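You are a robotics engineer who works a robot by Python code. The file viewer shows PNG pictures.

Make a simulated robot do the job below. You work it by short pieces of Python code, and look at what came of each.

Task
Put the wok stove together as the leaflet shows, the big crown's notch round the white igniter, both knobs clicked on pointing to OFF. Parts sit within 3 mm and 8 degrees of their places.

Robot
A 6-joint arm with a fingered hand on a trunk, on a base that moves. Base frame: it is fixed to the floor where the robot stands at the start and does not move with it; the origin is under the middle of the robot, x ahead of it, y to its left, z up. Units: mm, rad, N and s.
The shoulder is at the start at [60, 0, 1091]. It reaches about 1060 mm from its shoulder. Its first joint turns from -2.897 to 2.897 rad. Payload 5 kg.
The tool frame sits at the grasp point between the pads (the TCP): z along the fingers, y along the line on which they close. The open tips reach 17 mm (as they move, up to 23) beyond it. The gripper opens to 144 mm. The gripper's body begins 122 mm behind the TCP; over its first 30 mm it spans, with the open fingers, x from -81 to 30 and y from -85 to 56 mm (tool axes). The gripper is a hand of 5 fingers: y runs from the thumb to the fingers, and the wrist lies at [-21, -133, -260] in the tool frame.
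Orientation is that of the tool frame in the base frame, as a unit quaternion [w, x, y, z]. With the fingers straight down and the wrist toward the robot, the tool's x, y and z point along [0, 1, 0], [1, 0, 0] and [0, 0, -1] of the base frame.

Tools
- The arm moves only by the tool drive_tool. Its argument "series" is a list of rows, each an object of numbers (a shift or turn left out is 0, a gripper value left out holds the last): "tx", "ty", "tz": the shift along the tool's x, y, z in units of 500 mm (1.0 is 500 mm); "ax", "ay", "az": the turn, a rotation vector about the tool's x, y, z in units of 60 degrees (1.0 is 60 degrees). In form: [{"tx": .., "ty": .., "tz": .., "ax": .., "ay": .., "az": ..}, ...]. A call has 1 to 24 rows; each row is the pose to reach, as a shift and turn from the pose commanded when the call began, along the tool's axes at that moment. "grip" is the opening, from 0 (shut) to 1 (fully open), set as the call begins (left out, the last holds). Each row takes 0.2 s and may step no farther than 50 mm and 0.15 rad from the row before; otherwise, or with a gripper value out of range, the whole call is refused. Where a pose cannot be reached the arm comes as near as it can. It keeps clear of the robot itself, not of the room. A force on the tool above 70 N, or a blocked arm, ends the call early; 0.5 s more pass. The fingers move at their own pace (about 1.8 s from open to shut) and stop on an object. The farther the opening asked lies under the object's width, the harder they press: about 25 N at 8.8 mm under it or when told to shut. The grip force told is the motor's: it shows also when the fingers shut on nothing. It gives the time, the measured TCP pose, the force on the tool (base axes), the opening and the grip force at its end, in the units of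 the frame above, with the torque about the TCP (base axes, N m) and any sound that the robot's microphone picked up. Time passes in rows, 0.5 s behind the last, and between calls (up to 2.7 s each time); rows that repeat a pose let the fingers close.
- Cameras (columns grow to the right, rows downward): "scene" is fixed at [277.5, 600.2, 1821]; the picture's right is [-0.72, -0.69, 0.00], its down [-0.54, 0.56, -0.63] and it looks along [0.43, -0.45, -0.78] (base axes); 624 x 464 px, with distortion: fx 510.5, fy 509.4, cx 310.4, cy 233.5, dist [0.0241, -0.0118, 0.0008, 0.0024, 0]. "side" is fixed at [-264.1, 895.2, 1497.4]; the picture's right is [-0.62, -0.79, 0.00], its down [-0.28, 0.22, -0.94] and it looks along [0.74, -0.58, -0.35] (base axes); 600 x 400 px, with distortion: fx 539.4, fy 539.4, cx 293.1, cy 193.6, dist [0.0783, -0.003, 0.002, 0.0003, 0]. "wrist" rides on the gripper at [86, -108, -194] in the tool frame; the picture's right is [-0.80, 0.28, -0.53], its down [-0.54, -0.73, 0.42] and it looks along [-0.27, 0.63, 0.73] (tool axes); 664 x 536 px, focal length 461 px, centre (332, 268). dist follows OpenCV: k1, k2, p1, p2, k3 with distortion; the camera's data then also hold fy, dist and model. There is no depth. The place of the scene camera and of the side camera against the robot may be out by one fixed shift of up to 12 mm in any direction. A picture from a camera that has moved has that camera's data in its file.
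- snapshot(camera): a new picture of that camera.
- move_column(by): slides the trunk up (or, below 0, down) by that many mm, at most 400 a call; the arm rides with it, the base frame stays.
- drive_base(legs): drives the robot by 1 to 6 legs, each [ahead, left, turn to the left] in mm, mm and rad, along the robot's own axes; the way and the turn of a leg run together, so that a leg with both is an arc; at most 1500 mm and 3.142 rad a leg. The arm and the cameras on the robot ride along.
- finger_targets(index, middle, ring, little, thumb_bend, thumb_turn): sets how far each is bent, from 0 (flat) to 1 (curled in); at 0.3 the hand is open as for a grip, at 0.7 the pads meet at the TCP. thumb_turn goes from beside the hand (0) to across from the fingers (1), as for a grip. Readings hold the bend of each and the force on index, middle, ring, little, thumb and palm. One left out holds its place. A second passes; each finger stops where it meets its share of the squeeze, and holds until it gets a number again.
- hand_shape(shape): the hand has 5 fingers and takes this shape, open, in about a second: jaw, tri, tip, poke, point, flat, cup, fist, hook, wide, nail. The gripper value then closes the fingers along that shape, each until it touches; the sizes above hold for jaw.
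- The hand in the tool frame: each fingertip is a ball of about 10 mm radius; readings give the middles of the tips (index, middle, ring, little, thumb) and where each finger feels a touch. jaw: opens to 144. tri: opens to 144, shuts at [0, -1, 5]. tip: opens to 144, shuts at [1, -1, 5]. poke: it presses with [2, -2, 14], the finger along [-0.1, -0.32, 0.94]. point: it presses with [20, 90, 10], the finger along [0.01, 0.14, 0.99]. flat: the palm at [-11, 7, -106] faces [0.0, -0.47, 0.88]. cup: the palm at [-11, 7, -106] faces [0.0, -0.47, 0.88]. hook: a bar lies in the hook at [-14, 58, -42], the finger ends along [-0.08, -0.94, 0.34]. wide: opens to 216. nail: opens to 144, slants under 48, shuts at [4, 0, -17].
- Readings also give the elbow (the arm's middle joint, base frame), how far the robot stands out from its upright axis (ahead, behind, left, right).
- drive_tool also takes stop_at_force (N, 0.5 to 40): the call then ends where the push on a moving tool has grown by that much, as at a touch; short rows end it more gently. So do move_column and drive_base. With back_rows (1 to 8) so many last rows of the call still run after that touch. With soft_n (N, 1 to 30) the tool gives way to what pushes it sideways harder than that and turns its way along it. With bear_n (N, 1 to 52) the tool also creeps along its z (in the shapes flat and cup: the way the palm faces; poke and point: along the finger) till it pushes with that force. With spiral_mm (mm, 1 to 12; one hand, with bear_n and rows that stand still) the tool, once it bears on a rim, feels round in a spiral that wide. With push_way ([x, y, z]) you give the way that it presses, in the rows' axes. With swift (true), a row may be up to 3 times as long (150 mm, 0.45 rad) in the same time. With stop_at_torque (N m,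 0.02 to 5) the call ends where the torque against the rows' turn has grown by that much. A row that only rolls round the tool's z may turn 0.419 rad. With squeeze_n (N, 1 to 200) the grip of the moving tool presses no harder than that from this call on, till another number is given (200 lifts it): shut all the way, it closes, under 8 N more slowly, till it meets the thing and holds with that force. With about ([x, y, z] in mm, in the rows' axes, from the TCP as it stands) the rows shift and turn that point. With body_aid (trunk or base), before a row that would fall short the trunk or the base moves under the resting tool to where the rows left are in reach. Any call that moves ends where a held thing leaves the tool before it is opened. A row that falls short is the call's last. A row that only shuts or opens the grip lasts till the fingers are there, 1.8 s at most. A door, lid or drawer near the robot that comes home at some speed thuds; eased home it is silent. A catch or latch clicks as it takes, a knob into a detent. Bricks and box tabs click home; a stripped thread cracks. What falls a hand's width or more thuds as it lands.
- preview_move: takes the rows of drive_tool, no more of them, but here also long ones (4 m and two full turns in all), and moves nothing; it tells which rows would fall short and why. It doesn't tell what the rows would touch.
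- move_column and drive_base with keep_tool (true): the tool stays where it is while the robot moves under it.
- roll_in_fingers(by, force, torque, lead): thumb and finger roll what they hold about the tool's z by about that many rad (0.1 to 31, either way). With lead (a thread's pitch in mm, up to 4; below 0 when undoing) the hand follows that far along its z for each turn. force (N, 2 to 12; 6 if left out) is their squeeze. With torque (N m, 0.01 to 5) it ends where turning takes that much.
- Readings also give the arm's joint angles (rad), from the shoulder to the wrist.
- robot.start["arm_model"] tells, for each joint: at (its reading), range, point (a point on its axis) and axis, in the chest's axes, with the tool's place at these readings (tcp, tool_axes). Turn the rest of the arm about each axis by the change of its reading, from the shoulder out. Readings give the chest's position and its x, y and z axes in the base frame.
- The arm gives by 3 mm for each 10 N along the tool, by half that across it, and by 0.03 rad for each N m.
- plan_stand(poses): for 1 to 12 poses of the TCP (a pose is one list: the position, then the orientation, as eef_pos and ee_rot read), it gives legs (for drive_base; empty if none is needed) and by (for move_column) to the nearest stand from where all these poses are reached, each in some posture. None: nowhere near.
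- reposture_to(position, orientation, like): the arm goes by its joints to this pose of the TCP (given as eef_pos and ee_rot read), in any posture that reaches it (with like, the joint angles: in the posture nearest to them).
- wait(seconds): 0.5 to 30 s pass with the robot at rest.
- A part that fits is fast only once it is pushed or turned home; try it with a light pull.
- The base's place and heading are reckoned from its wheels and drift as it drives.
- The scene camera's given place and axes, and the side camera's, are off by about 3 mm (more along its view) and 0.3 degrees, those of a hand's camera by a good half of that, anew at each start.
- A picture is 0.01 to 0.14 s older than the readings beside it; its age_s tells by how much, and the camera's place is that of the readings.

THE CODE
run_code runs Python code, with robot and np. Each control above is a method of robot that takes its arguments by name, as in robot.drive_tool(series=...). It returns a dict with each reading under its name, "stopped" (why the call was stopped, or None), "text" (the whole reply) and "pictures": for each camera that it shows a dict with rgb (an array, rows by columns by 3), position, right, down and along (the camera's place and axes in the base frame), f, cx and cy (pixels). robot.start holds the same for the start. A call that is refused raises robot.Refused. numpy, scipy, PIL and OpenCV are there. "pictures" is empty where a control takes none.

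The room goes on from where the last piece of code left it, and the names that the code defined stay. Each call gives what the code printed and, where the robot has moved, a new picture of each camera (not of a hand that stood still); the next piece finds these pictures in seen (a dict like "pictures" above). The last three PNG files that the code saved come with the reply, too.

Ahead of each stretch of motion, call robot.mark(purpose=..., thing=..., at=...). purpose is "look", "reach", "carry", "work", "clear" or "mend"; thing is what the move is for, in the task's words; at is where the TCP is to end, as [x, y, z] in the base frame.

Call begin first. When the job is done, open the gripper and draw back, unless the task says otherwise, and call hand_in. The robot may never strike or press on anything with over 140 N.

Request:
begin()

```text
The code runs in /workdir/runs/start0.
time: 0.0
eef_pos: [452.2, -251.5, 1163.3]
ee_rot: [0.0, 0.707, 0.707, 0.0]
contact_force: [0.4, -0.3, 0.0]
wrist_torque: [0.0, 0.01, -0.01]
grip_width: 143.8
grip_force: 0.0
shape: jaw
bend: [0.3, 0.3, 0.3, 0.3, 0.3, 0.97]
finger forces: [0.0, 0.0, 0.0, 0.1, 0.1, 0.1]
fingertips: [[8.6, 81.7, 4.4], [-16.1, 82.2, 6.0], [-39.0, 82.8, 0.0], [-61.1, 80.2, -26.4], [0.0, -82.8, 3.1]]
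joint angles: [0.812, -0.211, 0.0, 1.929, 0.211, 1.192, -1.332]
elbow: [37.3, 26.1, 1444.9]
trunk travel left (down, up): [-500.0, 90.0]
robot x, y, heading: [-1.0, -1.5, 0.003]
stands out: [560.0, 319.0, 319.0, 340.0]
chest position: [-0.6, -0.8, 1090.2]
chest axes: [[1.0, 0.0, -0.0003], [0.0, 1.0, 0.0001], [0.0003, -0.0001, 1.0]]
at 0 s; pictures: scene, wrist, side
```

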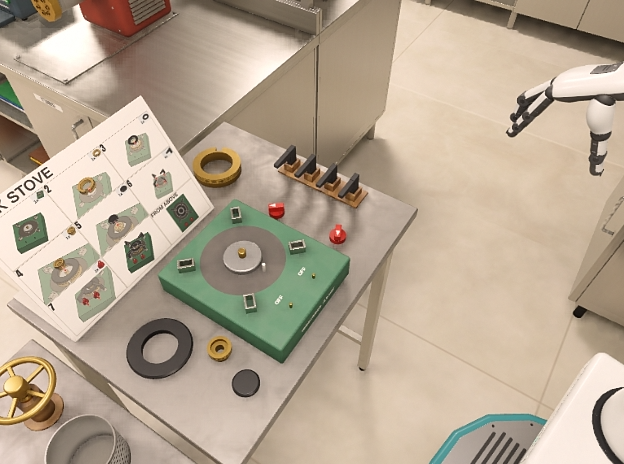

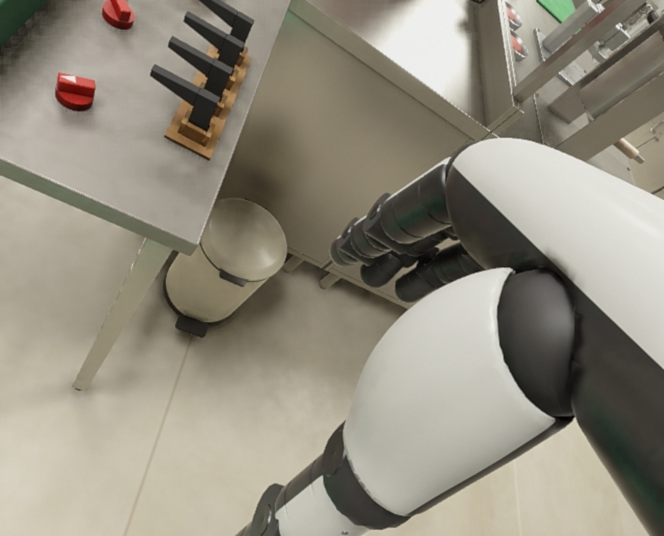

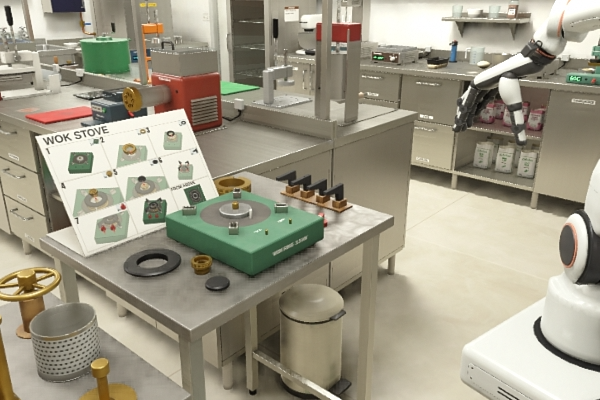

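```python
from PIL import Image
import cv2, json
S=robot.start
print({k:(v if k not in('pictures',) else None) for k,v in S.items() if k!='text'})
for c,p in S['pictures'].items():
    print(c,{k:v for k,v in p.items() if k!='rgb'})
def crop(img,box,s,name):
    im=Image.fromarray(img).crop(box)
    im=im.resize((int(im.width*s),int(im.height*s)),Image.LANCZOS); im.save(name)
crop(S['pictures']['scene']['rgb'],(0,85,225,345),4.5,'a.png')
crop(S['pictures']['side']['rgb'],(30,105,230,265),5.5,'b.png')
crop(S['pictures']['scene']['rgb'],(115,130,385,410),4,'c.png')
```

```text
{'stopped': None, 'time': 0.0, 'eef_pos': [452.2, -251.5, 1163.3], 'ee_rot': [0.0, 0.707, 0.707, 0.0], 'contact_force': [0.4, -0.3, 0.0], 'wrist_torque': [0.0, 0.01, -0.01], 'grip_width': 143.8, 'grip_force': 0.0, 'shape': 'jaw', 'bend': [0.3, 0.3, 0.3, 0.3, 0.3, 0.97], 'finger forces': [0.0, 0.0, 0.0, 0.1, 0.1, 0.1], 'fingertips': [[8.6, 81.7, 4.4], [-16.1, 82.2, 6.0], [-39.0, 82.8, 0.0], [-61.1, 80.2, -26.4], [0.0, -82.8, 3.1]], 'joint angles': [0.812, -0.211, 0.0, 1.929, 0.211, 1.192, -1.332], 'elbow': [37.3, 26.1, 1444.9], 'trunk travel left (down, up)': [-500.0, 90.0], 'robot x, y, heading': [-1.0, -1.5, 0.003], 'stands out': [560.0, 319.0, 319.0, 340.0], 'chest position': [-0.6, -0.8, 1090.2], 'chest axes': [[1.0, 0.0, -0.0003], [0.0, 1.0, 0.0001], [0.0003, -0.0001, 1.0]], 'pictures': None, 'arm_model': {'at': [0.81071, -0.21136, 0.0, 1.92929, 0.21171, 1.19206, -1.33116], 'range': [[-2.86234, 2.86234], [-1.46608, 2.05949], [0.0, 0.0], [0.03491, 2.56563], [-2.86234, 2.86234], [-2.86234, 2.86234], [-3.00197, 3.00197]], 'point': [[59.7, 0.1, -171.4], [59.7, 0.1, 0.3], [44.3, 16.3, 104.0], [34.8, 26.2, 354.3], [128.3, -72.1, 373.8], [318.4, -272.1, 333.0], [360.5, -272.1, 277.1]], 'axis': [[0.0003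, -0.0001, -1.0], [0.7248, 0.689, 0.0001], [0.0, 0.0, 0.0], [0.7248, 0.689, 0.0001], [0.6816, -0.717, -0.1463], [0.9728, 0.2054, 0.1069], [0.6019, -0.0004, -0.7985]], 'slides': [False, False, False, False, False, False, False], 'tcp': [451.8, -250.9, 72.8], 'tool_axes': [[0.0003, 1.0, -0.0003], [1.0, -0.0003, 0.0002], [0.0002, -0.0003, -1.0]]}}
scene {'position': array([ 277.5,  600.2, 1821. ]), 'right': array([-0.725 , -0.6888,  0.    ]), 'down': array([-0.5366,  0.5648, -0.6269]), 'along': array([ 0.4318, -0.4545, -0.7791]), 'f': 510.5, 'cx': 310.4, 'cy': 233.5, 'fy': 509.4, 'dist': array([ 0.0241, -0.0118,  0.0008,  0.0024,  0.    ]), 'model': 'radial', 'age_s': 0.021}
wrist {'position': array([ 344.3, -163.9, 1357.5]), 'right': array([ 0.2839, -0.7962,  0.5343]), 'down': array([-0.7261, -0.5425, -0.4225]), 'along': array([ 0.6262, -0.268 , -0.7321]), 'f': 461.2, 'cx': 332.0, 'cy': 268.0, 'age_s': 0.026}
side {'position': array([-264.1,  895.2, 1497.4]), 'right': array([-0.6152, -0.7884,  0.    ]), 'down': array([-0.2775,  0.2166, -0.936 ]), 'along': array([ 0.7379, -0.5758, -0.352 ]), 'f': 539.4, 'cx': 293.1, 'cy': 193.6, 'fy': 539.4, 'dist': array([ 0.0783, -0.003 ,  0.002 ,  0.0003,  0.    ]), 'model': 'radial', 'age_s': 0.038}
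at 0 s; pictures: a.png, b.png, c.png
```

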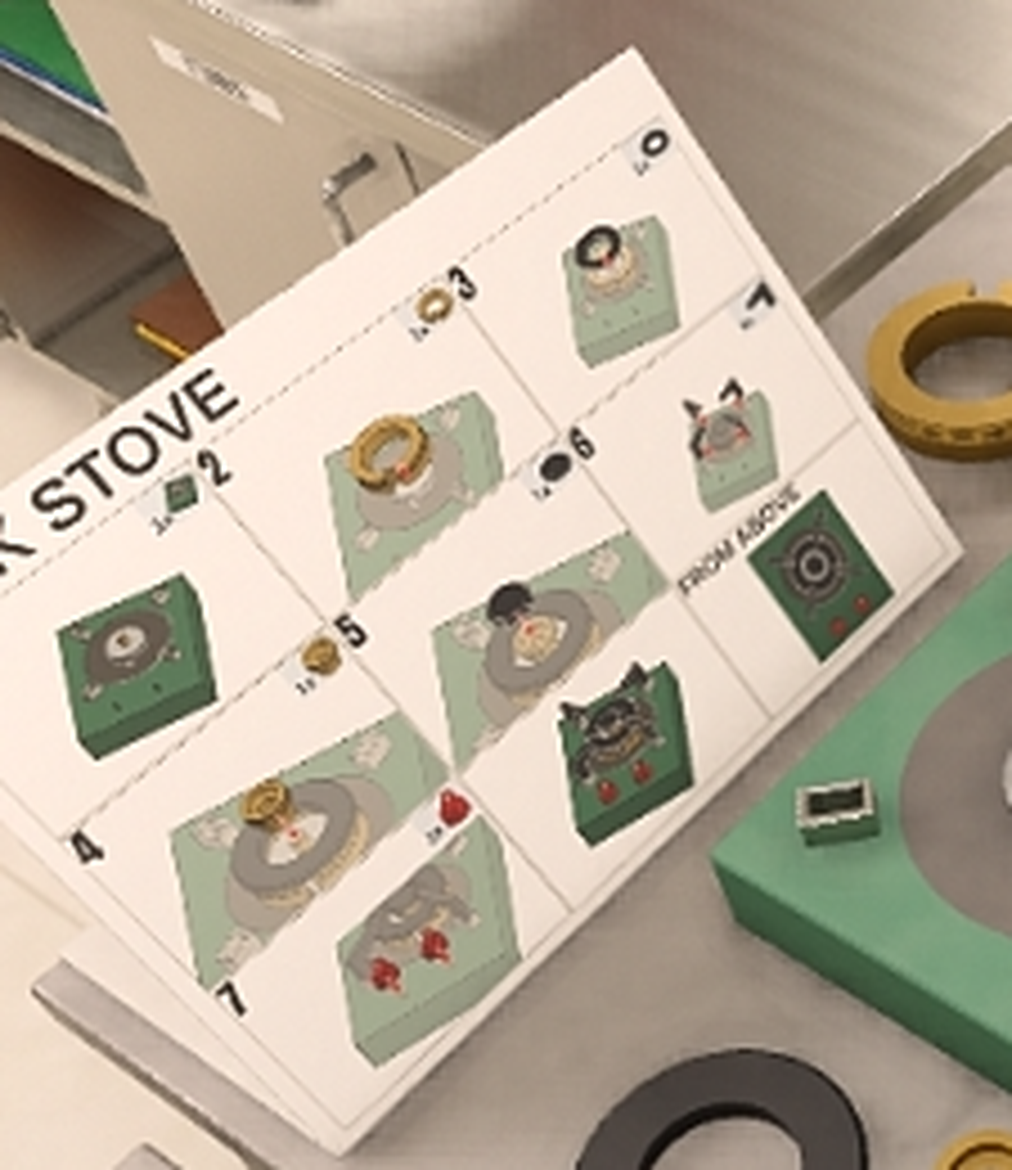

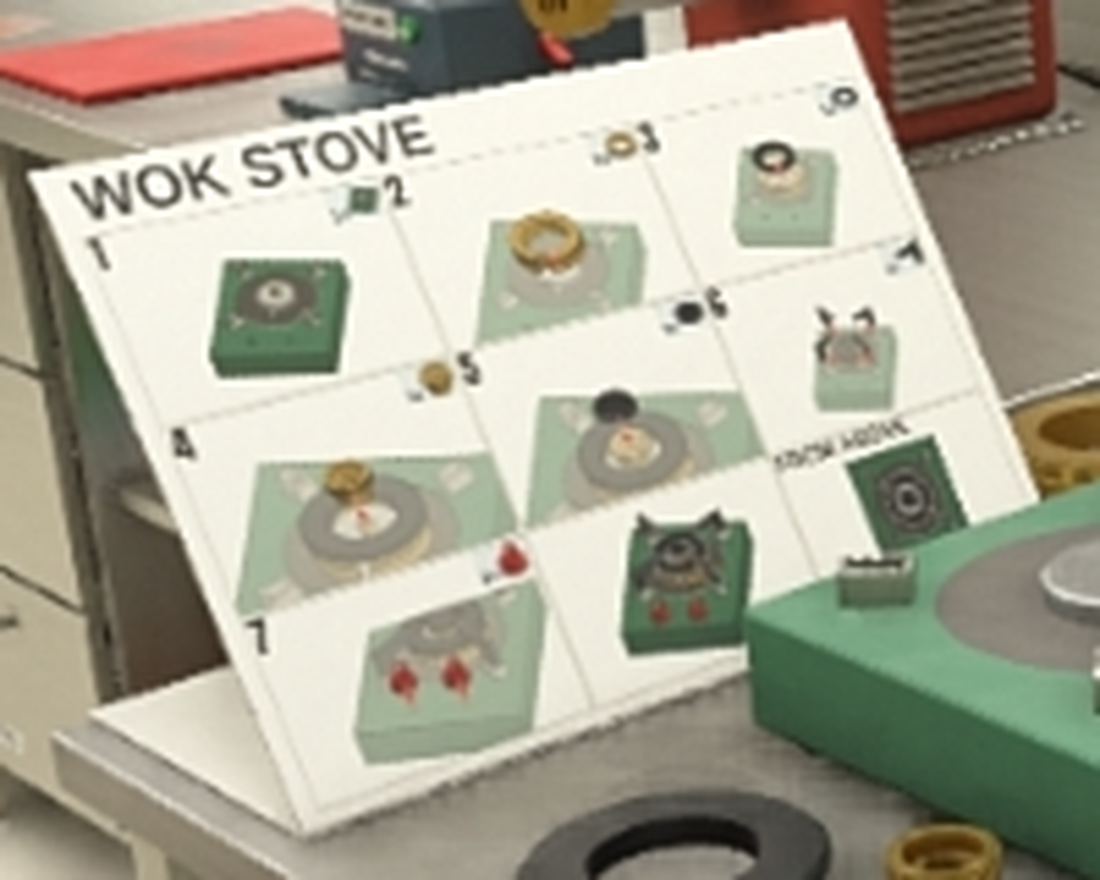

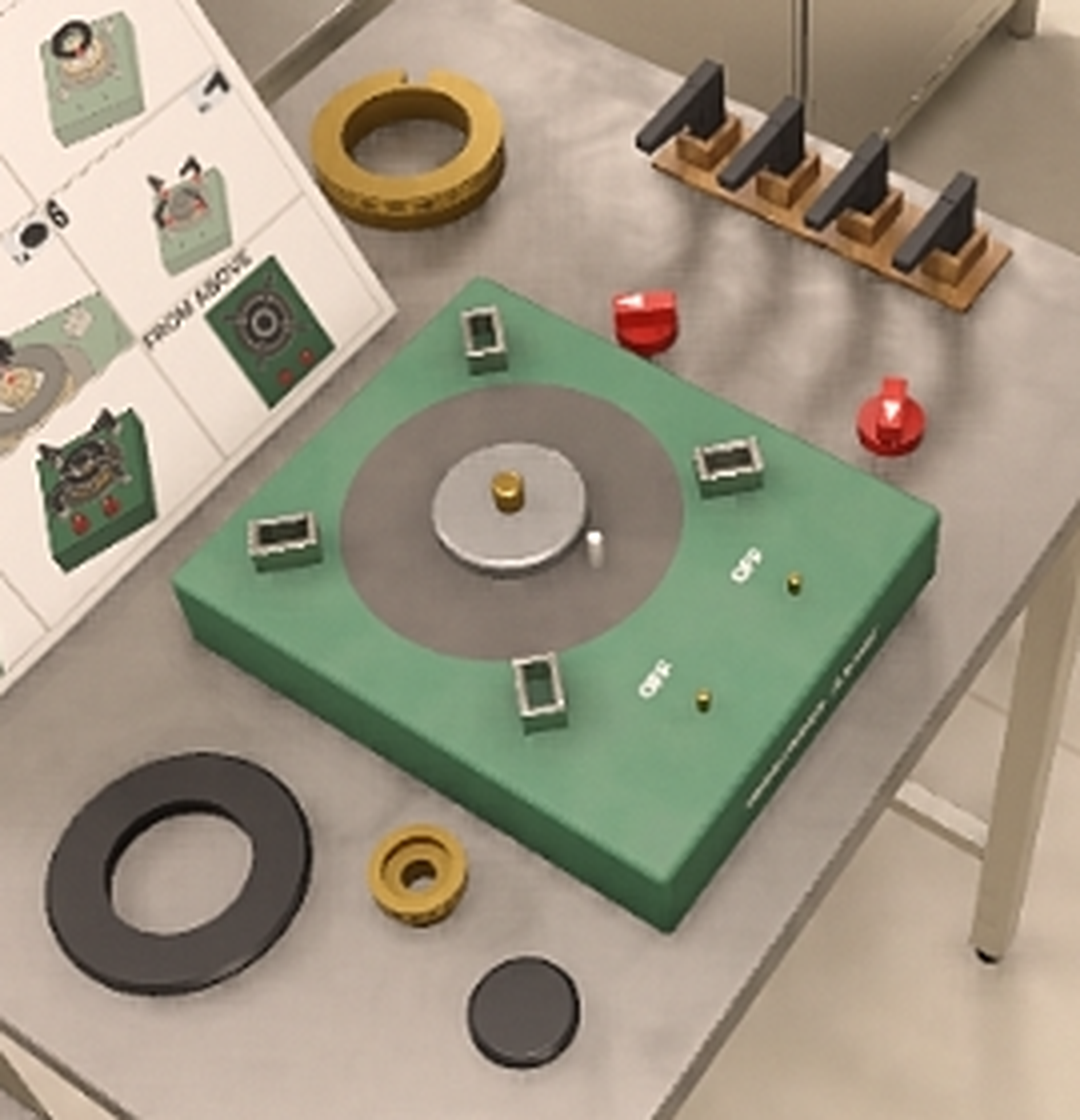

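```python
from scipy.spatial.transform import Rotation as Rot
from scipy.optimize import least_squares
def avg(cam,n=8):
    ps=[robot.snapshot(camera=cam)['pictures'][cam] for i in range(n)]
    p=dict(ps[-1]); a=np.array([q['rgb'].astype(float) for q in ps])
    print(cam,'noise',a.std(0).mean())
    p['rgb']=np.clip(a.mean(0)+.5,0,255).astype(np.uint8); return p
sc0=avg('scene'); sd0=avg('side'); wr0=avg('wrist')
def K(p): return np.array([[p['f'],0,p['cx']],[0,p.get('fy',p['f']),p['cy']],[0,0,1.]])
def D(p): return np.array(p.get('dist',np.zeros(5)),float)
def RC(p):
    M=np.array([p['right'],p['down'],p['along']],float); u,s,v=np.linalg.svd(M); return u@v
def proj(p,X):
    X=np.atleast_2d(np.array(X,float)); Xc=(X-p['position'])@RC(p).T
    uv,_=cv2.projectPoints(Xc,np.zeros(3),np.zeros(3),K(p),D(p)); return uv[:,0]
def ray(p,uv):
    n=cv2.undistortPoints(np.array(uv,float).reshape(-1,1,2),K(p),D(p))[:,0]
    d=np.c_[n,np.ones(len(n))]@RC(p); return d/np.linalg.norm(d,axis=1)[:,None]
def atz(p,uv,z):
    d=ray(p,uv); t=(z-p['position'][2])/d[:,2]; return p['position']+d*t[:,None]
def tri(obs):
    A=np.zeros((3,3));b=np.zeros(3)
    for p,uv in obs:
        d=ray(p,uv)[0]; M=np.eye(3)-np.outer(d,d); A+=M;b+=M@p['position']
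    X=np.linalg.solve(A,b); return X,[np.round(proj(p,X)[0]-uv,2) for p,uv in obs]
from PIL import ImageDraw
def zoom(p,box,s,name,pts=None,lines=None,grid=10,gamma=1):
    img=p['rgb']
    if gamma!=1: img=(255*(img/255.)**gamma).astype(np.uint8)
    im=Image.fromarray(img).crop(box); im=im.resize((int(im.width*s),int(im.height*s)),Image.BICUBIC)
    d=ImageDraw.Draw(im)
    f=lambda u,v:((u-box[0]+.5)*s,(v-box[1]+.5)*s)
    if grid:
        for u in range(-(-box[0]//grid)*grid,box[2],grid):
            x=f(u,0)[0]; d.line([x,0,x,8],fill='blue'); d.text((x+2,8),str(u),fill='blue')
        for v in range(-(-box[1]//grid)*grid,box[3],grid):
            y=f(0,v)[1]; d.line([0,y,8,y],fill='blue'); d.text((10,y-4),str(v),fill='blue')
    if pts is not None:
        for u,v in proj(p,pts):
            x,y=f(u,v); d.ellipse([x-1.5,y-1.5,x+1.5,y+1.5],fill='magenta')
    if lines is not None:
        for L in lines:
            d.line([f(u,v) for u,v in proj(p,L)],fill='cyan',width=1)
    if name: im.save(name)
    return im
zoom(sd0,(115,160,365,300),5,'a.png')
zoom(sc0,(180,135,380,265),6,'b.png')
zoom(wr0,(0,0,280,180),4,'c.png',grid=20)
```

```text
scene noise 0.6880979482911015
side noise 0.7127680618168711
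wrist noise 5.491348602542338
at 0 s; pictures: a.png, b.png, c.png
```

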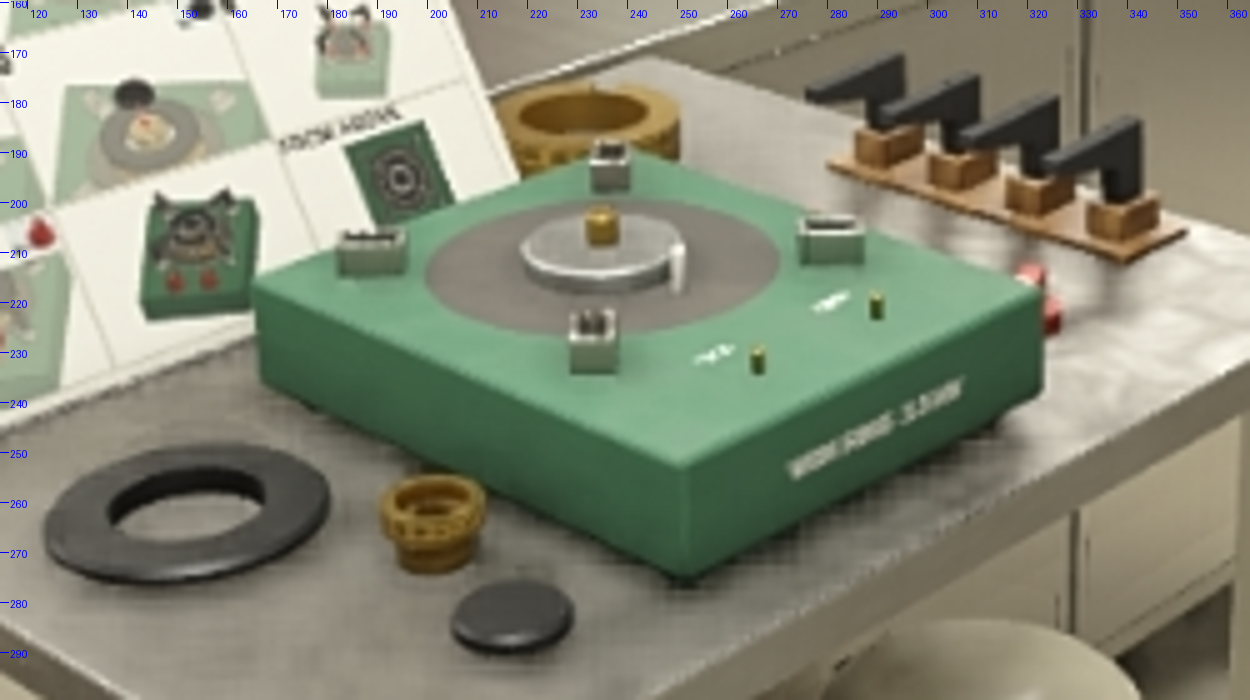

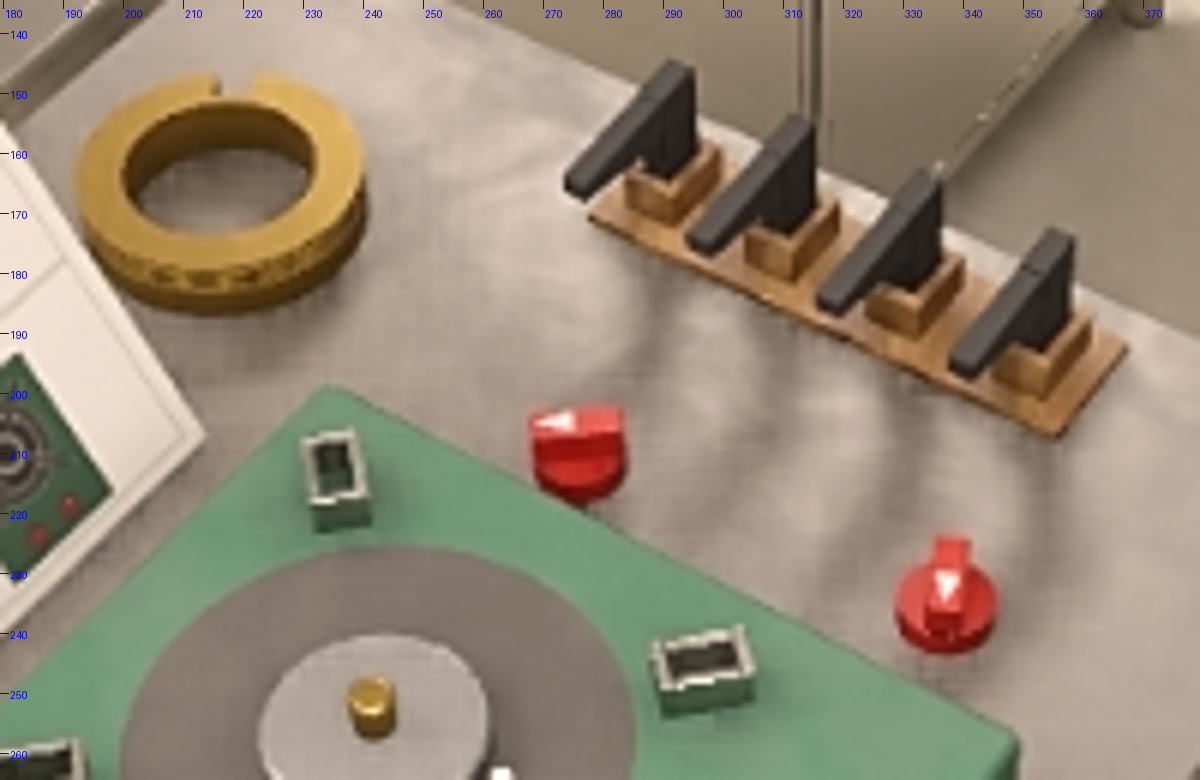

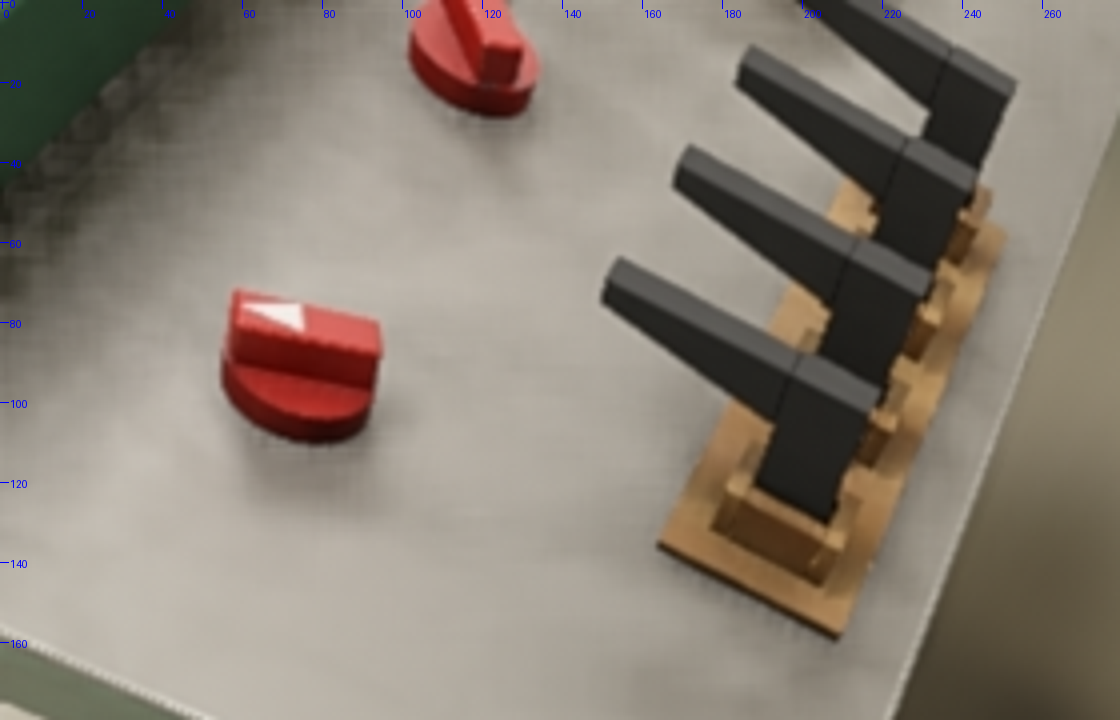

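```python
np.set_printoptions(precision=2,suppress=True)
def Z(box,s): return lambda x,y:np.array([box[0]+x/s-.5,box[1]+y/s-.5])
A=Z((115,160),5);B=Z((180,135),6);C=Z((0,0),4); E=Z((115,130),4)
for n,o in dict(
 plate1=[(sd0,A(1127,259)),(sc0,B(1056,434)),(wr0,C(657,542))],
 plate2=[(sd0,A(1187,230)),(sc0,B(1129,346)),(wr0,C(838,634))],
 plate3=[(sd0,A(827,163)),(sc0,B(587,215))],
 jet=[(sd0,A(602,213)),(sc0,B(372,693))],
 ign=[(sd0,A(678,247)),(sc0,E(595,539))],
 sp1=[(sd0,A(877,295)),(sc0,E(795,578))],
 sp2=[(sd0,A(758,349)),(sc0,E(704,696))],
 cfl=[(sd0,A(683,463)),(sc0,E(671,876))],
 cfr=[(sd0,A(1043,286)),(sc0,E(940,512))],
 cbl=[(sd0,A(252,283)),(sc0,E(173,581))],
 tcorner=[(sd0,(394.5,216)),(sc0,(417,209)),(wr0,(196,247))],
 cap=[(sd0,A(513,612)),(sc0,E(524,1009))],
 scrown=[(sd0,A(434,498)),(sc0,E(418,868))],
 ring=[(sd0,A(187,503)),(sc0,E(180,868))],
 crown=[(sd0,A(583,113)),(sc0,B(220,168))],
 knob=[(sc0,B(948,585)),(wr0,C(282,316))],
 ).items():
    print(n,*tri(o))
    if len(o)==3: print('   ',*tri(o[:2]), atz(wr0,o[2][1],tri(o[:2])[0][2]))
zoom(sc0,(155,195,355,365),6,'a.png')
zoom(sc0,(120,310,270,405),8,'b.png',gamma=.7)
zoom(sd0,(118,240,238,298),10,'c.png',gamma=.7)
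```

```text
plate1 [754.12 -63.8  915.76] [array([-0.39,  1.69]), array([2.  , 0.07]), array([ 2.04, -4.75])]
    [753.28 -59.86 921.28] [array([-1.17,  0.29]), array([ 1.37, -0.4 ])] [[740.88 -66.99 921.28]]
plate2 [ 764.38 -120.34  916.21] [array([-0.23,  1.59]), array([ 1.69, -0.11]), array([ 1.62, -4.17])]
    [ 762.69 -115.45  922.05] [array([-0.99,  0.26]), array([ 1.16, -0.36])] [[ 751.53 -122.42  922.05]]
plate3 [973.88 -16.33 923.83] [array([-0.93,  0.15]), array([ 1.1 , -0.29])]
jet [ 795.24  251.49 1012.  ] [array([-0.64,  0.06]), array([ 0.77, -0.2 ])]
ign [ 739.61  244.4  1010.04] [array([-0.78,  0.09]), array([ 0.93, -0.25])]
sp1 [659.22 187.13 997.02] [array([-0.97,  0.17]), array([ 1.15, -0.32])]
sp2 [644.94 264.91 996.29] [array([-0.8 ,  0.11]), array([ 0.94, -0.26])]
cfl [597.64 335.75 980.59] [array([-0.22,  0.03]), array([ 0.25, -0.07])]
cfr [638.92 101.63 985.91] [array([-0.97,  0.22]), array([ 1.14, -0.33])]
cbl [889.61 393.53 980.79] [array([-0.59, -0.  ]), array([ 0.71, -0.16])]
tcorner [ 646.47 -166.4   910.33] [array([-0.87,  1.93]), array([ 2.95, -0.67]), array([ 1.24, -4.96])]
    [ 645.22 -160.23  916.37] [array([-1.93,  0.59]), array([ 2.26, -0.69])] [[ 635.99 -168.22  916.37]]
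cap [619.61 409.56 925.65] [array([-0.86,  0.07]), array([ 0.95, -0.28])]
scrown [699.82 401.51 943.51] [array([-0.87,  0.05]), array([ 0.99, -0.28])]
ring [789.23 476.64 929.08] [array([-0.54,  0.  ]), array([ 0.62, -0.17])]
crown [1085.41   85.77  947.55] [array([-0.63,  0.05]), array([ 0.77, -0.18])]
knob [726.47  37.76 930.57] [array([0.56, 1.33]), array([ 2.46, -1.8 ])]
at 0 s; pictures: a.png, b.png, c.png
```

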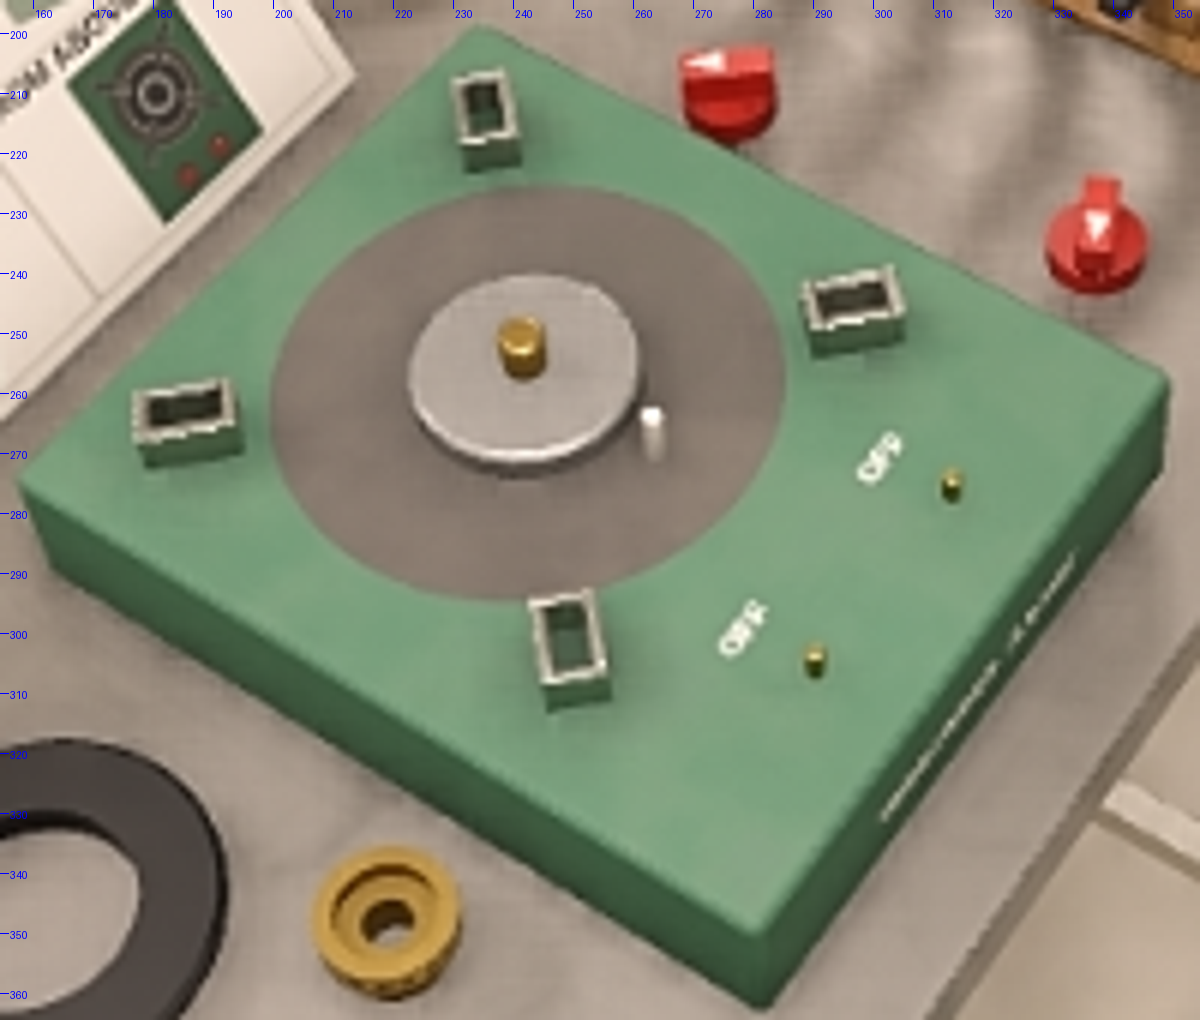

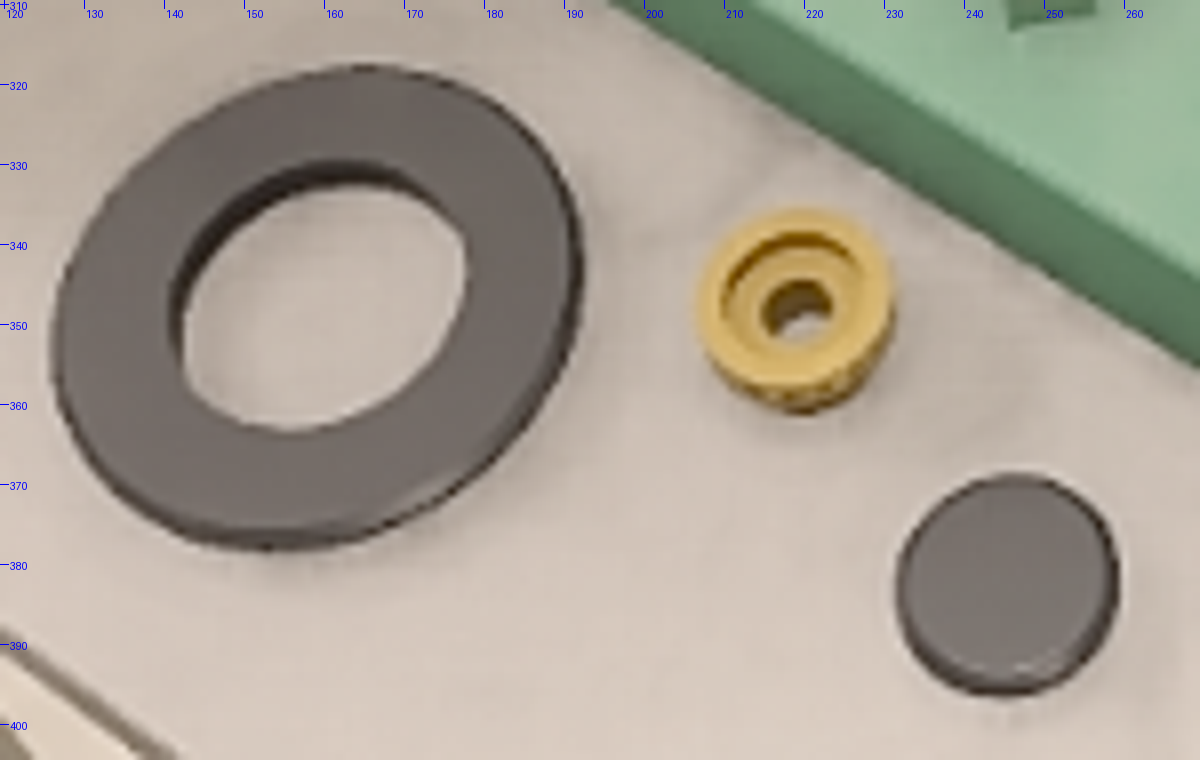

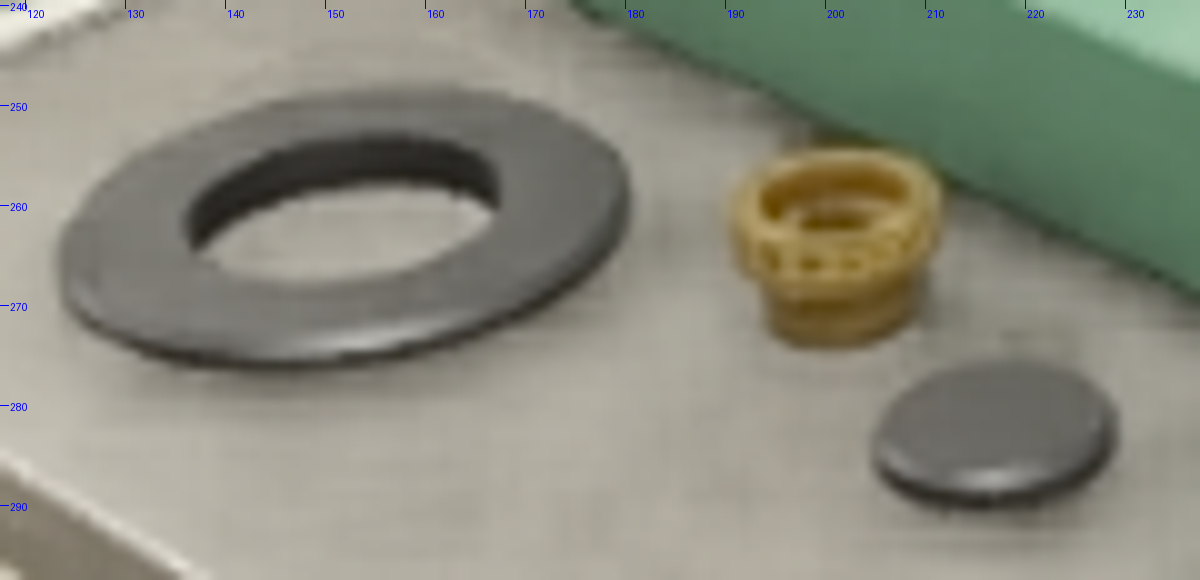

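```python
zoom(sd0,(420,0,600,400),3,'a.png',grid=20)
zoom(sc0,(410,40,624,464),3,'b.png',grid=20)
for n,o in dict(
 lf_tr=[(sd0,Z((30,105),5.5)(845,20)),(sc0,Z((0,85),4.5)(633,47))],
 lf_bl=[(sd0,Z((30,105),5.5)(305,835)),(sc0,Z((0,85),4.5)(345,1155))],
 ).items(): print(n,*tri(o))
print('lf_br',atz(sc0,B(206,436),918))
print('table',atz(sd0,[(188,333),(394.5,216),(39,238),(244,171)],917))
print(atz(sc0,[(417,209),(252,449),(7,304),(223,121)],917))
def circ(p,uvs,z):
    X=atz(p,uvs,z)[:,:2]; 
    r=least_squares(lambda q:np.linalg.norm(X-q[:2],axis=1)-q[2],[*X.mean(0),30]); return r.x,r.fun
print('crown out',*circ(sc0,[B(*q) for q in [(77,180),(110,110),(170,79),(300,84),(350,120),(366,165),(340,220),(260,259),(190,265),(110,235)]],947.5))
print('crown in',*circ(sc0,[B(*q) for q in [(121,175),(150,125),(225,99),(290,118),(316,160),(290,208),(215,235),(150,220)]],947.5))
print('notch',atz(sc0,[B(*q) for q in [(213,74),(257,73),(220,95),(253,95)]],947.5))
G=Z((155,195),6)
print('hub',*circ(sc0,[G(*q) for q in [(408,372),(440,308),(535,273),(610,297),(639,355),(600,432),(510,464),(440,440)]],996))
print('dish',*circ(sc0,[G(*q) for q in [(269,410),(340,265),(545,184),(710,228),(786,370),(720,518),(490,601),(340,545)]],983))
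H=Z((120,310),8)
print('ring',*circ(sc0,[H(*q) for q in [(51,350),(130,165),(370,64),(520,125),(584,265),(500,460),(280,552),(110,490)]],926))
print('ring in',*circ(sc0,[H(*q) for q in [(167,315),(225,205),(345,158),(430,190),(467,265),(425,370),(295,432),(200,400)]],929))
print('scrown',*circ(sc0,[H(*q) for q in [(697,305),(730,235),(805,208),(870,235),(892,290),(860,360),(790,387),(725,362)]],943.5))
print('cap',*circ(sc0,[H(*q) for q in [(895,595),(935,508),(1015,472),(1090,505),(1120,575),(1085,662),(1005,697),(925,668)]],923))
```

```text
lf_tr [1136.16  201.9  1182.2 ] [array([-0.55, -0.01]), array([ 0.76, -0.11])]
lf_bl [921.99 579.71 918.54] [array([-0.2 , -0.01]), array([ 0.23, -0.06])]
lf_br [[999.23 172.86 918.  ]]
table [[ 506.78  534.05  917.  ]
 [ 643.83 -166.36  917.  ]
 [1094.78  632.77  917.  ]
 [1230.53  -56.97  917.  ]]
[[ 647.53 -154.28  917.  ]
 [ 527.75  480.7   917.  ]
 [1100.29  632.79  917.  ]
 [1229.14  -50.57  917.  ]]
crown out [1087.28   86.05   58.91] [-0.04  1.71  0.82 -2.02 -1.26  0.84  2.25 -0.12 -0.65 -1.54]
crown in [1087.65   87.13   40.15] [-0.26 -0.01  0.81 -0.73 -0.14  0.27  0.34 -0.27]
notch [[1133.09   52.26  947.5 ]
 [1120.05   38.99  947.5 ]
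 [1120.76   58.72  947.5 ]
 [1110.68   49.14  947.5 ]]
hub [795.59 254.71  39.07] [-0.59 -0.13  0.32  0.49 -0.54 -0.52  0.82  0.16]
dish [797.33 251.95  87.02] [ 0.56 -0.62 -0.28  1.04 -0.56 -0.3   0.46 -0.29]
ring [791.01 477.76  62.77] [-0.5   0.94  0.65 -1.21 -0.46  1.28  0.14 -0.85]
ring in [791.09 477.52  35.17] [-0.23 -0.04  0.41 -0.29 -0.05 -0.01  0.17  0.04]
scrown [700.89 403.25  22.72] [ 0.07  0.53 -0.02 -0.42 -0.18  0.61  0.17 -0.75]
cap [620.48 411.47  26.03] [-0.38 -0.25  0.9  -0.32 -0.49  0.22  0.32  0.02]
at 0 s; pictures: a.png, b.png
```

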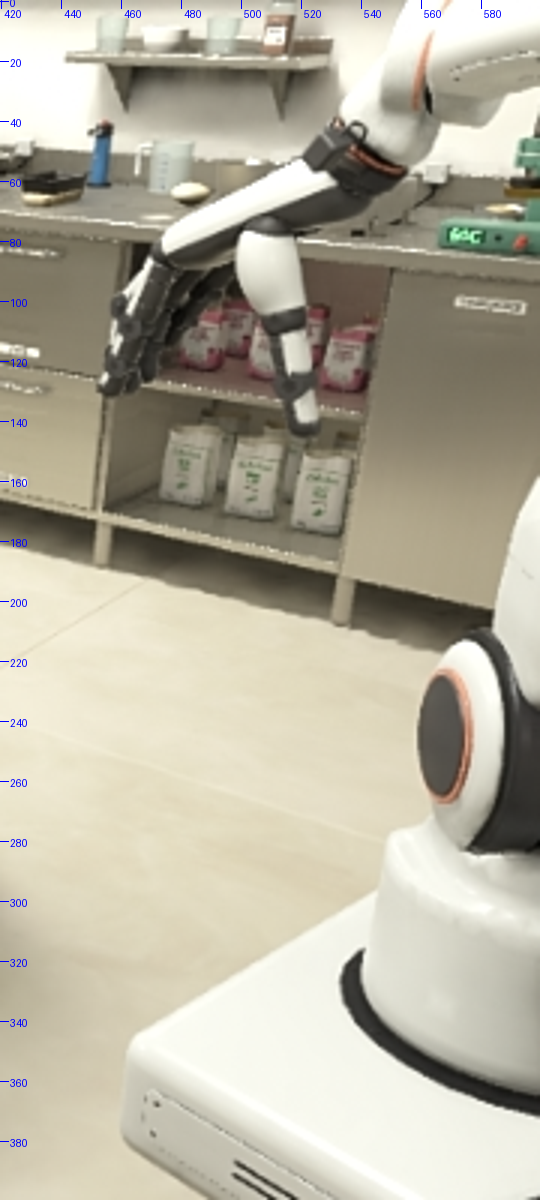

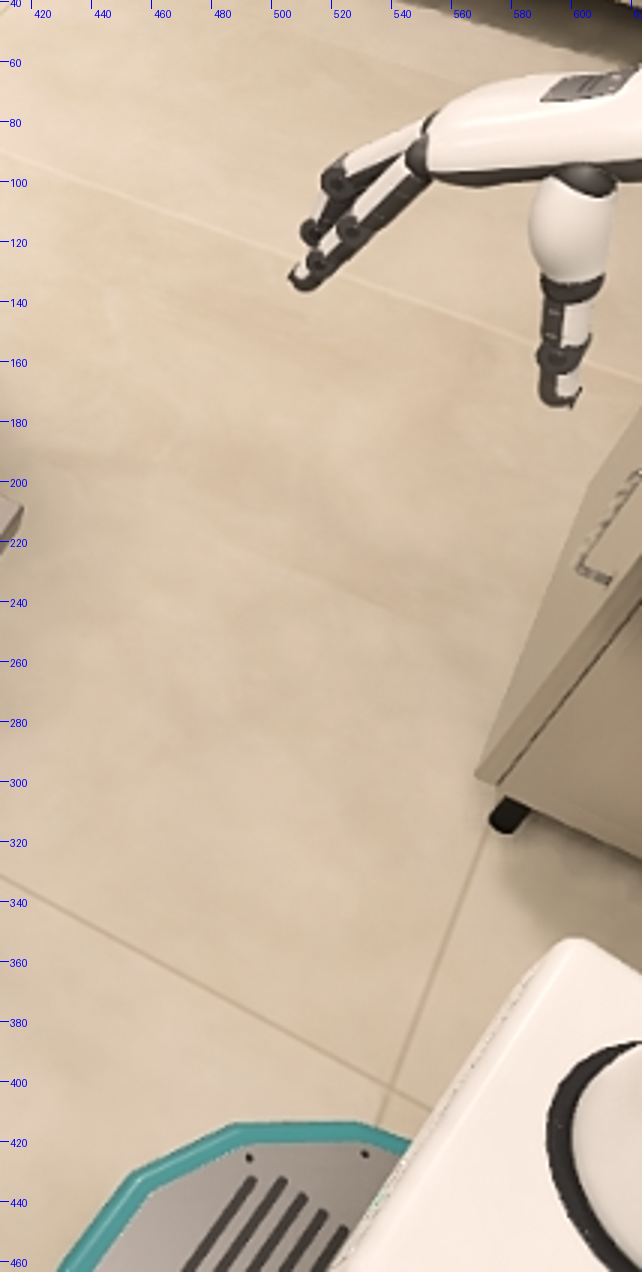

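```python
print('box',atz(sd0,[(463,348),(546,297)],919),atz(sc0,[(601,353),(520,463)],919))
print('base',atz(sc0,[(430,463),(453,431),(488,414),(529,414)],200))
AM=S['arm_model']; q0=np.array(AM['at']); JP=np.array(AM['point']); JA=np.array(AM['axis']); JR=np.array(AM['range'])
IDX=[0,1,3,4,5,6]
T0R=np.array(AM['tool_axes']).T; T0p=np.array(AM['tcp'])
def fk(q,full=False):
    R=np.eye(3);t=np.zeros(3);pts=[]
    for i in range(7):
        pts.append(R@JP[i]+t)
        if i==2: continue
        a=JA[i]/np.linalg.norm(JA[i]); Ri=Rot.from_rotvec(a*(q[i]-q0[i])).as_matrix()
        t=t+R@(JP[i]-Ri@JP[i]); R=R@Ri
    if full: return R@T0p+t,R@T0R,np.array(pts)
    return R@T0p+t,R@T0R
def ik(p,R,qi):
    def f(x):
        q=np.zeros(7);q[IDX]=x;pp,RR=fk(q)
        return np.r_[pp-p,300*Rot.from_matrix(RR@R.T).as_rotvec()]
    x0=np.clip(np.array(qi)[IDX],JR[IDX,0]+1e-3,JR[IDX,1]-1e-3)
    r=least_squares(f,x0,bounds=(JR[IDX,0],JR[IDX,1]),max_nfev=40)
    q=np.zeros(7);q[IDX]=r.x;return q,np.linalg.norm(r.fun)
def Ryaw(deg,tilt=0,roll=0):
    a=np.radians(deg); y=np.array([np.cos(a),np.sin(a),0]); z=np.array([0,0,-1.]); x=np.cross(y,z)
    return np.c_[x,y,z]@Rot.from_euler('xy',[tilt,roll],degrees=True).as_matrix()
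def tochest(p,R,st):
    Rz=Rot.from_euler('z',st[2],degrees=True).as_matrix(); return Rz.T@(np.array(p)-[st[0],st[1],st[3]]),Rz.T@R
def chain(poses,st,qi=q0,n=6,pr=True):
    q=np.array(qi); prev=None; out=[]
    for nm,p,yaw in poses:
        p=np.array(p,float)
        if prev is not None:
            for k in range(1,n):
                t=k/n; q,e=ik(*tochest(prev[0]*(1-t)+p*t,Ryaw(prev[1]*(1-t)+yaw*t),st),q)
        q,e=ik(*tochest(p,Ryaw(yaw),st),q); prev=(p,yaw); out.append((nm,q,e))
        if pr: print(nm,yaw,q,round(e,1))
    return out
st=(230,130,10.5,1150)
for p in [(1087,86,935),(796,252,1000),(791,477,930),(620,411,930),(790,-80,970),(960,-45,970)]:
    print(p)
    for sg in (1,-1):
        chain([('',p,sg*y) for y in range(0,200,45)],st,n=3)
```

```text
box [[176.39 181.75 919.  ]
 [178.05 -88.98 919.  ]] [[179.49 -93.5  919.  ]
 [190.95 189.4  919.  ]]
base [[ 313.72   46.67  200.  ]
 [ 316.39  -79.43  200.  ]
 [ 266.47 -200.02  200.  ]
 [ 174.06 -289.05  200.  ]]
(1087, 86, 935)
 0 [ 0.3   0.84  0.    1.23  0.03  0.51 -0.37] 0.0
 45 [ 0.41  1.1   0.    0.76  0.32  1.18 -1.61] 0.0
 90 [ 0.41  1.4   0.    0.21  0.03  1.89 -2.4 ] 53.5
 135 [ 0.31  1.3   0.    0.36 -0.29  2.04 -3.  ] 124.5
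 180 [ 0.07  0.99  0.    1.02 -0.61  1.47 -3.  ] 242.5
 0 [ 0.3   0.84  0.    1.23  0.03  0.51 -0.37] 0.0
 -45 [ 0.15  0.91  0.    1.11 -0.92  0.9   1.  ] 0.0
 -90 [ 0.08  1.4   0.    0.21 -1.26  1.92  1.06] 10.2
 -135 [ 0.12  1.39  0.    0.21 -1.3   2.31  1.49] 81.8
 -180 [ 0.22  1.38  0.    0.21 -1.01  2.49  2.1 ] 123.0
(796, 252, 1000)
 0 [-0.05  0.03  0.    2.26 -0.66  0.3   0.69] 0.0
 45 [ 0.18  0.14  0.    2.13  0.73  0.66 -1.66] 0.0
 90 [ 0.23  0.39  0.    1.79  0.36  1.32 -2.37] 0.0
 135 [ 0.13  0.61  0.    1.45 -0.14  1.87 -3.  ] 5.8
 180 [-0.18  0.51  0.    1.63 -0.45  1.65 -3.  ] 140.3
 0 [-0.05  0.03  0.    2.26 -0.66  0.3   0.69] 0.0
 -45 [-0.26  0.18  0.    2.09 -1.12  0.99  1.55] 0.0
 -90 [-0.28  0.43  0.    1.74 -1.06  1.61  1.8 ] 0.0
 -135 [-0.18  0.64  0.    1.4  -0.97  2.1   2.04] 0.0
 -180 [-0.02  0.72  0.    1.26 -0.68  2.24  2.53] 0.0
(791, 477, 930)
 0 [-0.52  0.4   0.    1.98 -1.2   0.54  1.47] 0.0
 45 [-0.31  0.39  0.    2.    0.88  0.25 -1.23] 0.0
 90 [-0.19  0.57  0.    1.71  0.62  0.95 -2.06] 0.0
 135 [-0.21  0.83  0.    1.26  0.11  1.64 -2.67] 0.0
 180 [-0.4   0.87  0.    1.17 -0.3   1.8  -3.  ] 83.6
 0 [-0.52  0.4   0.    1.98 -1.2   0.54  1.47] 0.0
 -45 [-0.63  0.59  0.    1.67 -1.11  1.24  1.71] 0.0
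 -90 [-0.59  0.86  0.    1.21 -1.05  1.89  1.85] 0.0
 -135 [-0.47  1.08  0.    0.81 -1.01  2.43  2.08] 0.0
 -180 [-0.33  1.07  0.    0.84 -0.52  2.28  2.81] 0.0
(620, 411, 930)
 0 [-0.72  0.03  0.    2.5  -1.41  0.6   1.84] 0.0
 45 [-0.38 -0.02  0.    2.55 -1.33 -0.15  1.23] 0.0
 90 [-0.19  0.17  0.    2.32 -1.87 -0.81  1.29] 0.0
 135 [-0.23  0.39  0.    2.   -2.1  -1.33  1.16] 0.0
 180 [-0.38  0.54  0.    1.76 -2.29 -1.71  0.93] 0.0
 0 [-0.72  0.03  0.    2.5  -1.41  0.6   1.84] 0.0
 -45 [-0.82  0.25  0.    2.21 -1.09  1.18  2.  ] 0.0
 -90 [-0.73  0.45  0.    1.9  -0.86  1.61  2.2 ] 0.0
 -135 [-0.56  0.57  0.    1.72 -0.6   1.82  2.54] 0.0
 -180 [-0.37  0.55  0.    1.75 -0.2   1.72  3.  ] 6.7
(790, -80, 970)
 0 [ 0.77  0.23  0.    2.11  0.85  0.48 -1.53] 0.0
 45 [ 0.85  0.45  0.    1.79  0.48  1.16 -2.25] 0.0
 90 [ 0.78  0.69  0.    1.4  -0.03  1.77 -2.88] 0.0
 135 [ 0.52  0.64  0.    1.47 -0.38  1.69 -3.  ] 116.7
 180 [ 0.27  0.49  0.    1.91 -0.79  1.25 -3.  ] 206.5
 0 [ 0.77  0.23  0.    2.11  0.85  0.48 -1.53] 0.0
 -45 [ 0.53  0.17  0.    2.18 -1.05  0.37  1.2 ] 0.0
 -90 [ 0.36  0.34  0.    1.95 -1.13  1.07  1.65] 0.0
 -135 [ 0.37  0.58  0.    1.57 -1.04  1.69  1.85] 0.0
 -180 [ 0.49  0.79  0.    1.23 -0.94  2.17  2.1 ] 0.0
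(960, -45, 970)
 0 [ 0.55  0.55  0.    1.63  0.45  0.48 -0.95] 0.0
 45 [ 0.65  0.78  0.    1.25  0.4   1.2  -1.94] 0.0
 90 [ 0.62  1.3   0.    0.31 -0.21  2.25 -2.75] 0.0
 135 [ 0.44  0.99  0.    0.86 -0.37  1.92 -3.  ] 123.4
 180 [ 0.2   0.73  0.    1.47 -0.74  1.35 -3.  ] 236.1
 0 [ 0.55  0.55  0.    1.63  0.45  0.48 -0.95] 0.0
 -45 [ 0.37  0.54  0.    1.65 -0.9   0.61  1.02] 0.0
 -90 [ 0.26  0.75  0.    1.3  -1.1   1.36  1.43] 0.0
 -135 [ 0.29  1.19  0.    0.52 -1.37  2.34  1.35] 0.0
 -180 [ 0.38  1.29  0.    0.32 -1.45  2.86  1.6 ] 44.6
at 0 s; pictures: none, as the robot has not moved
```

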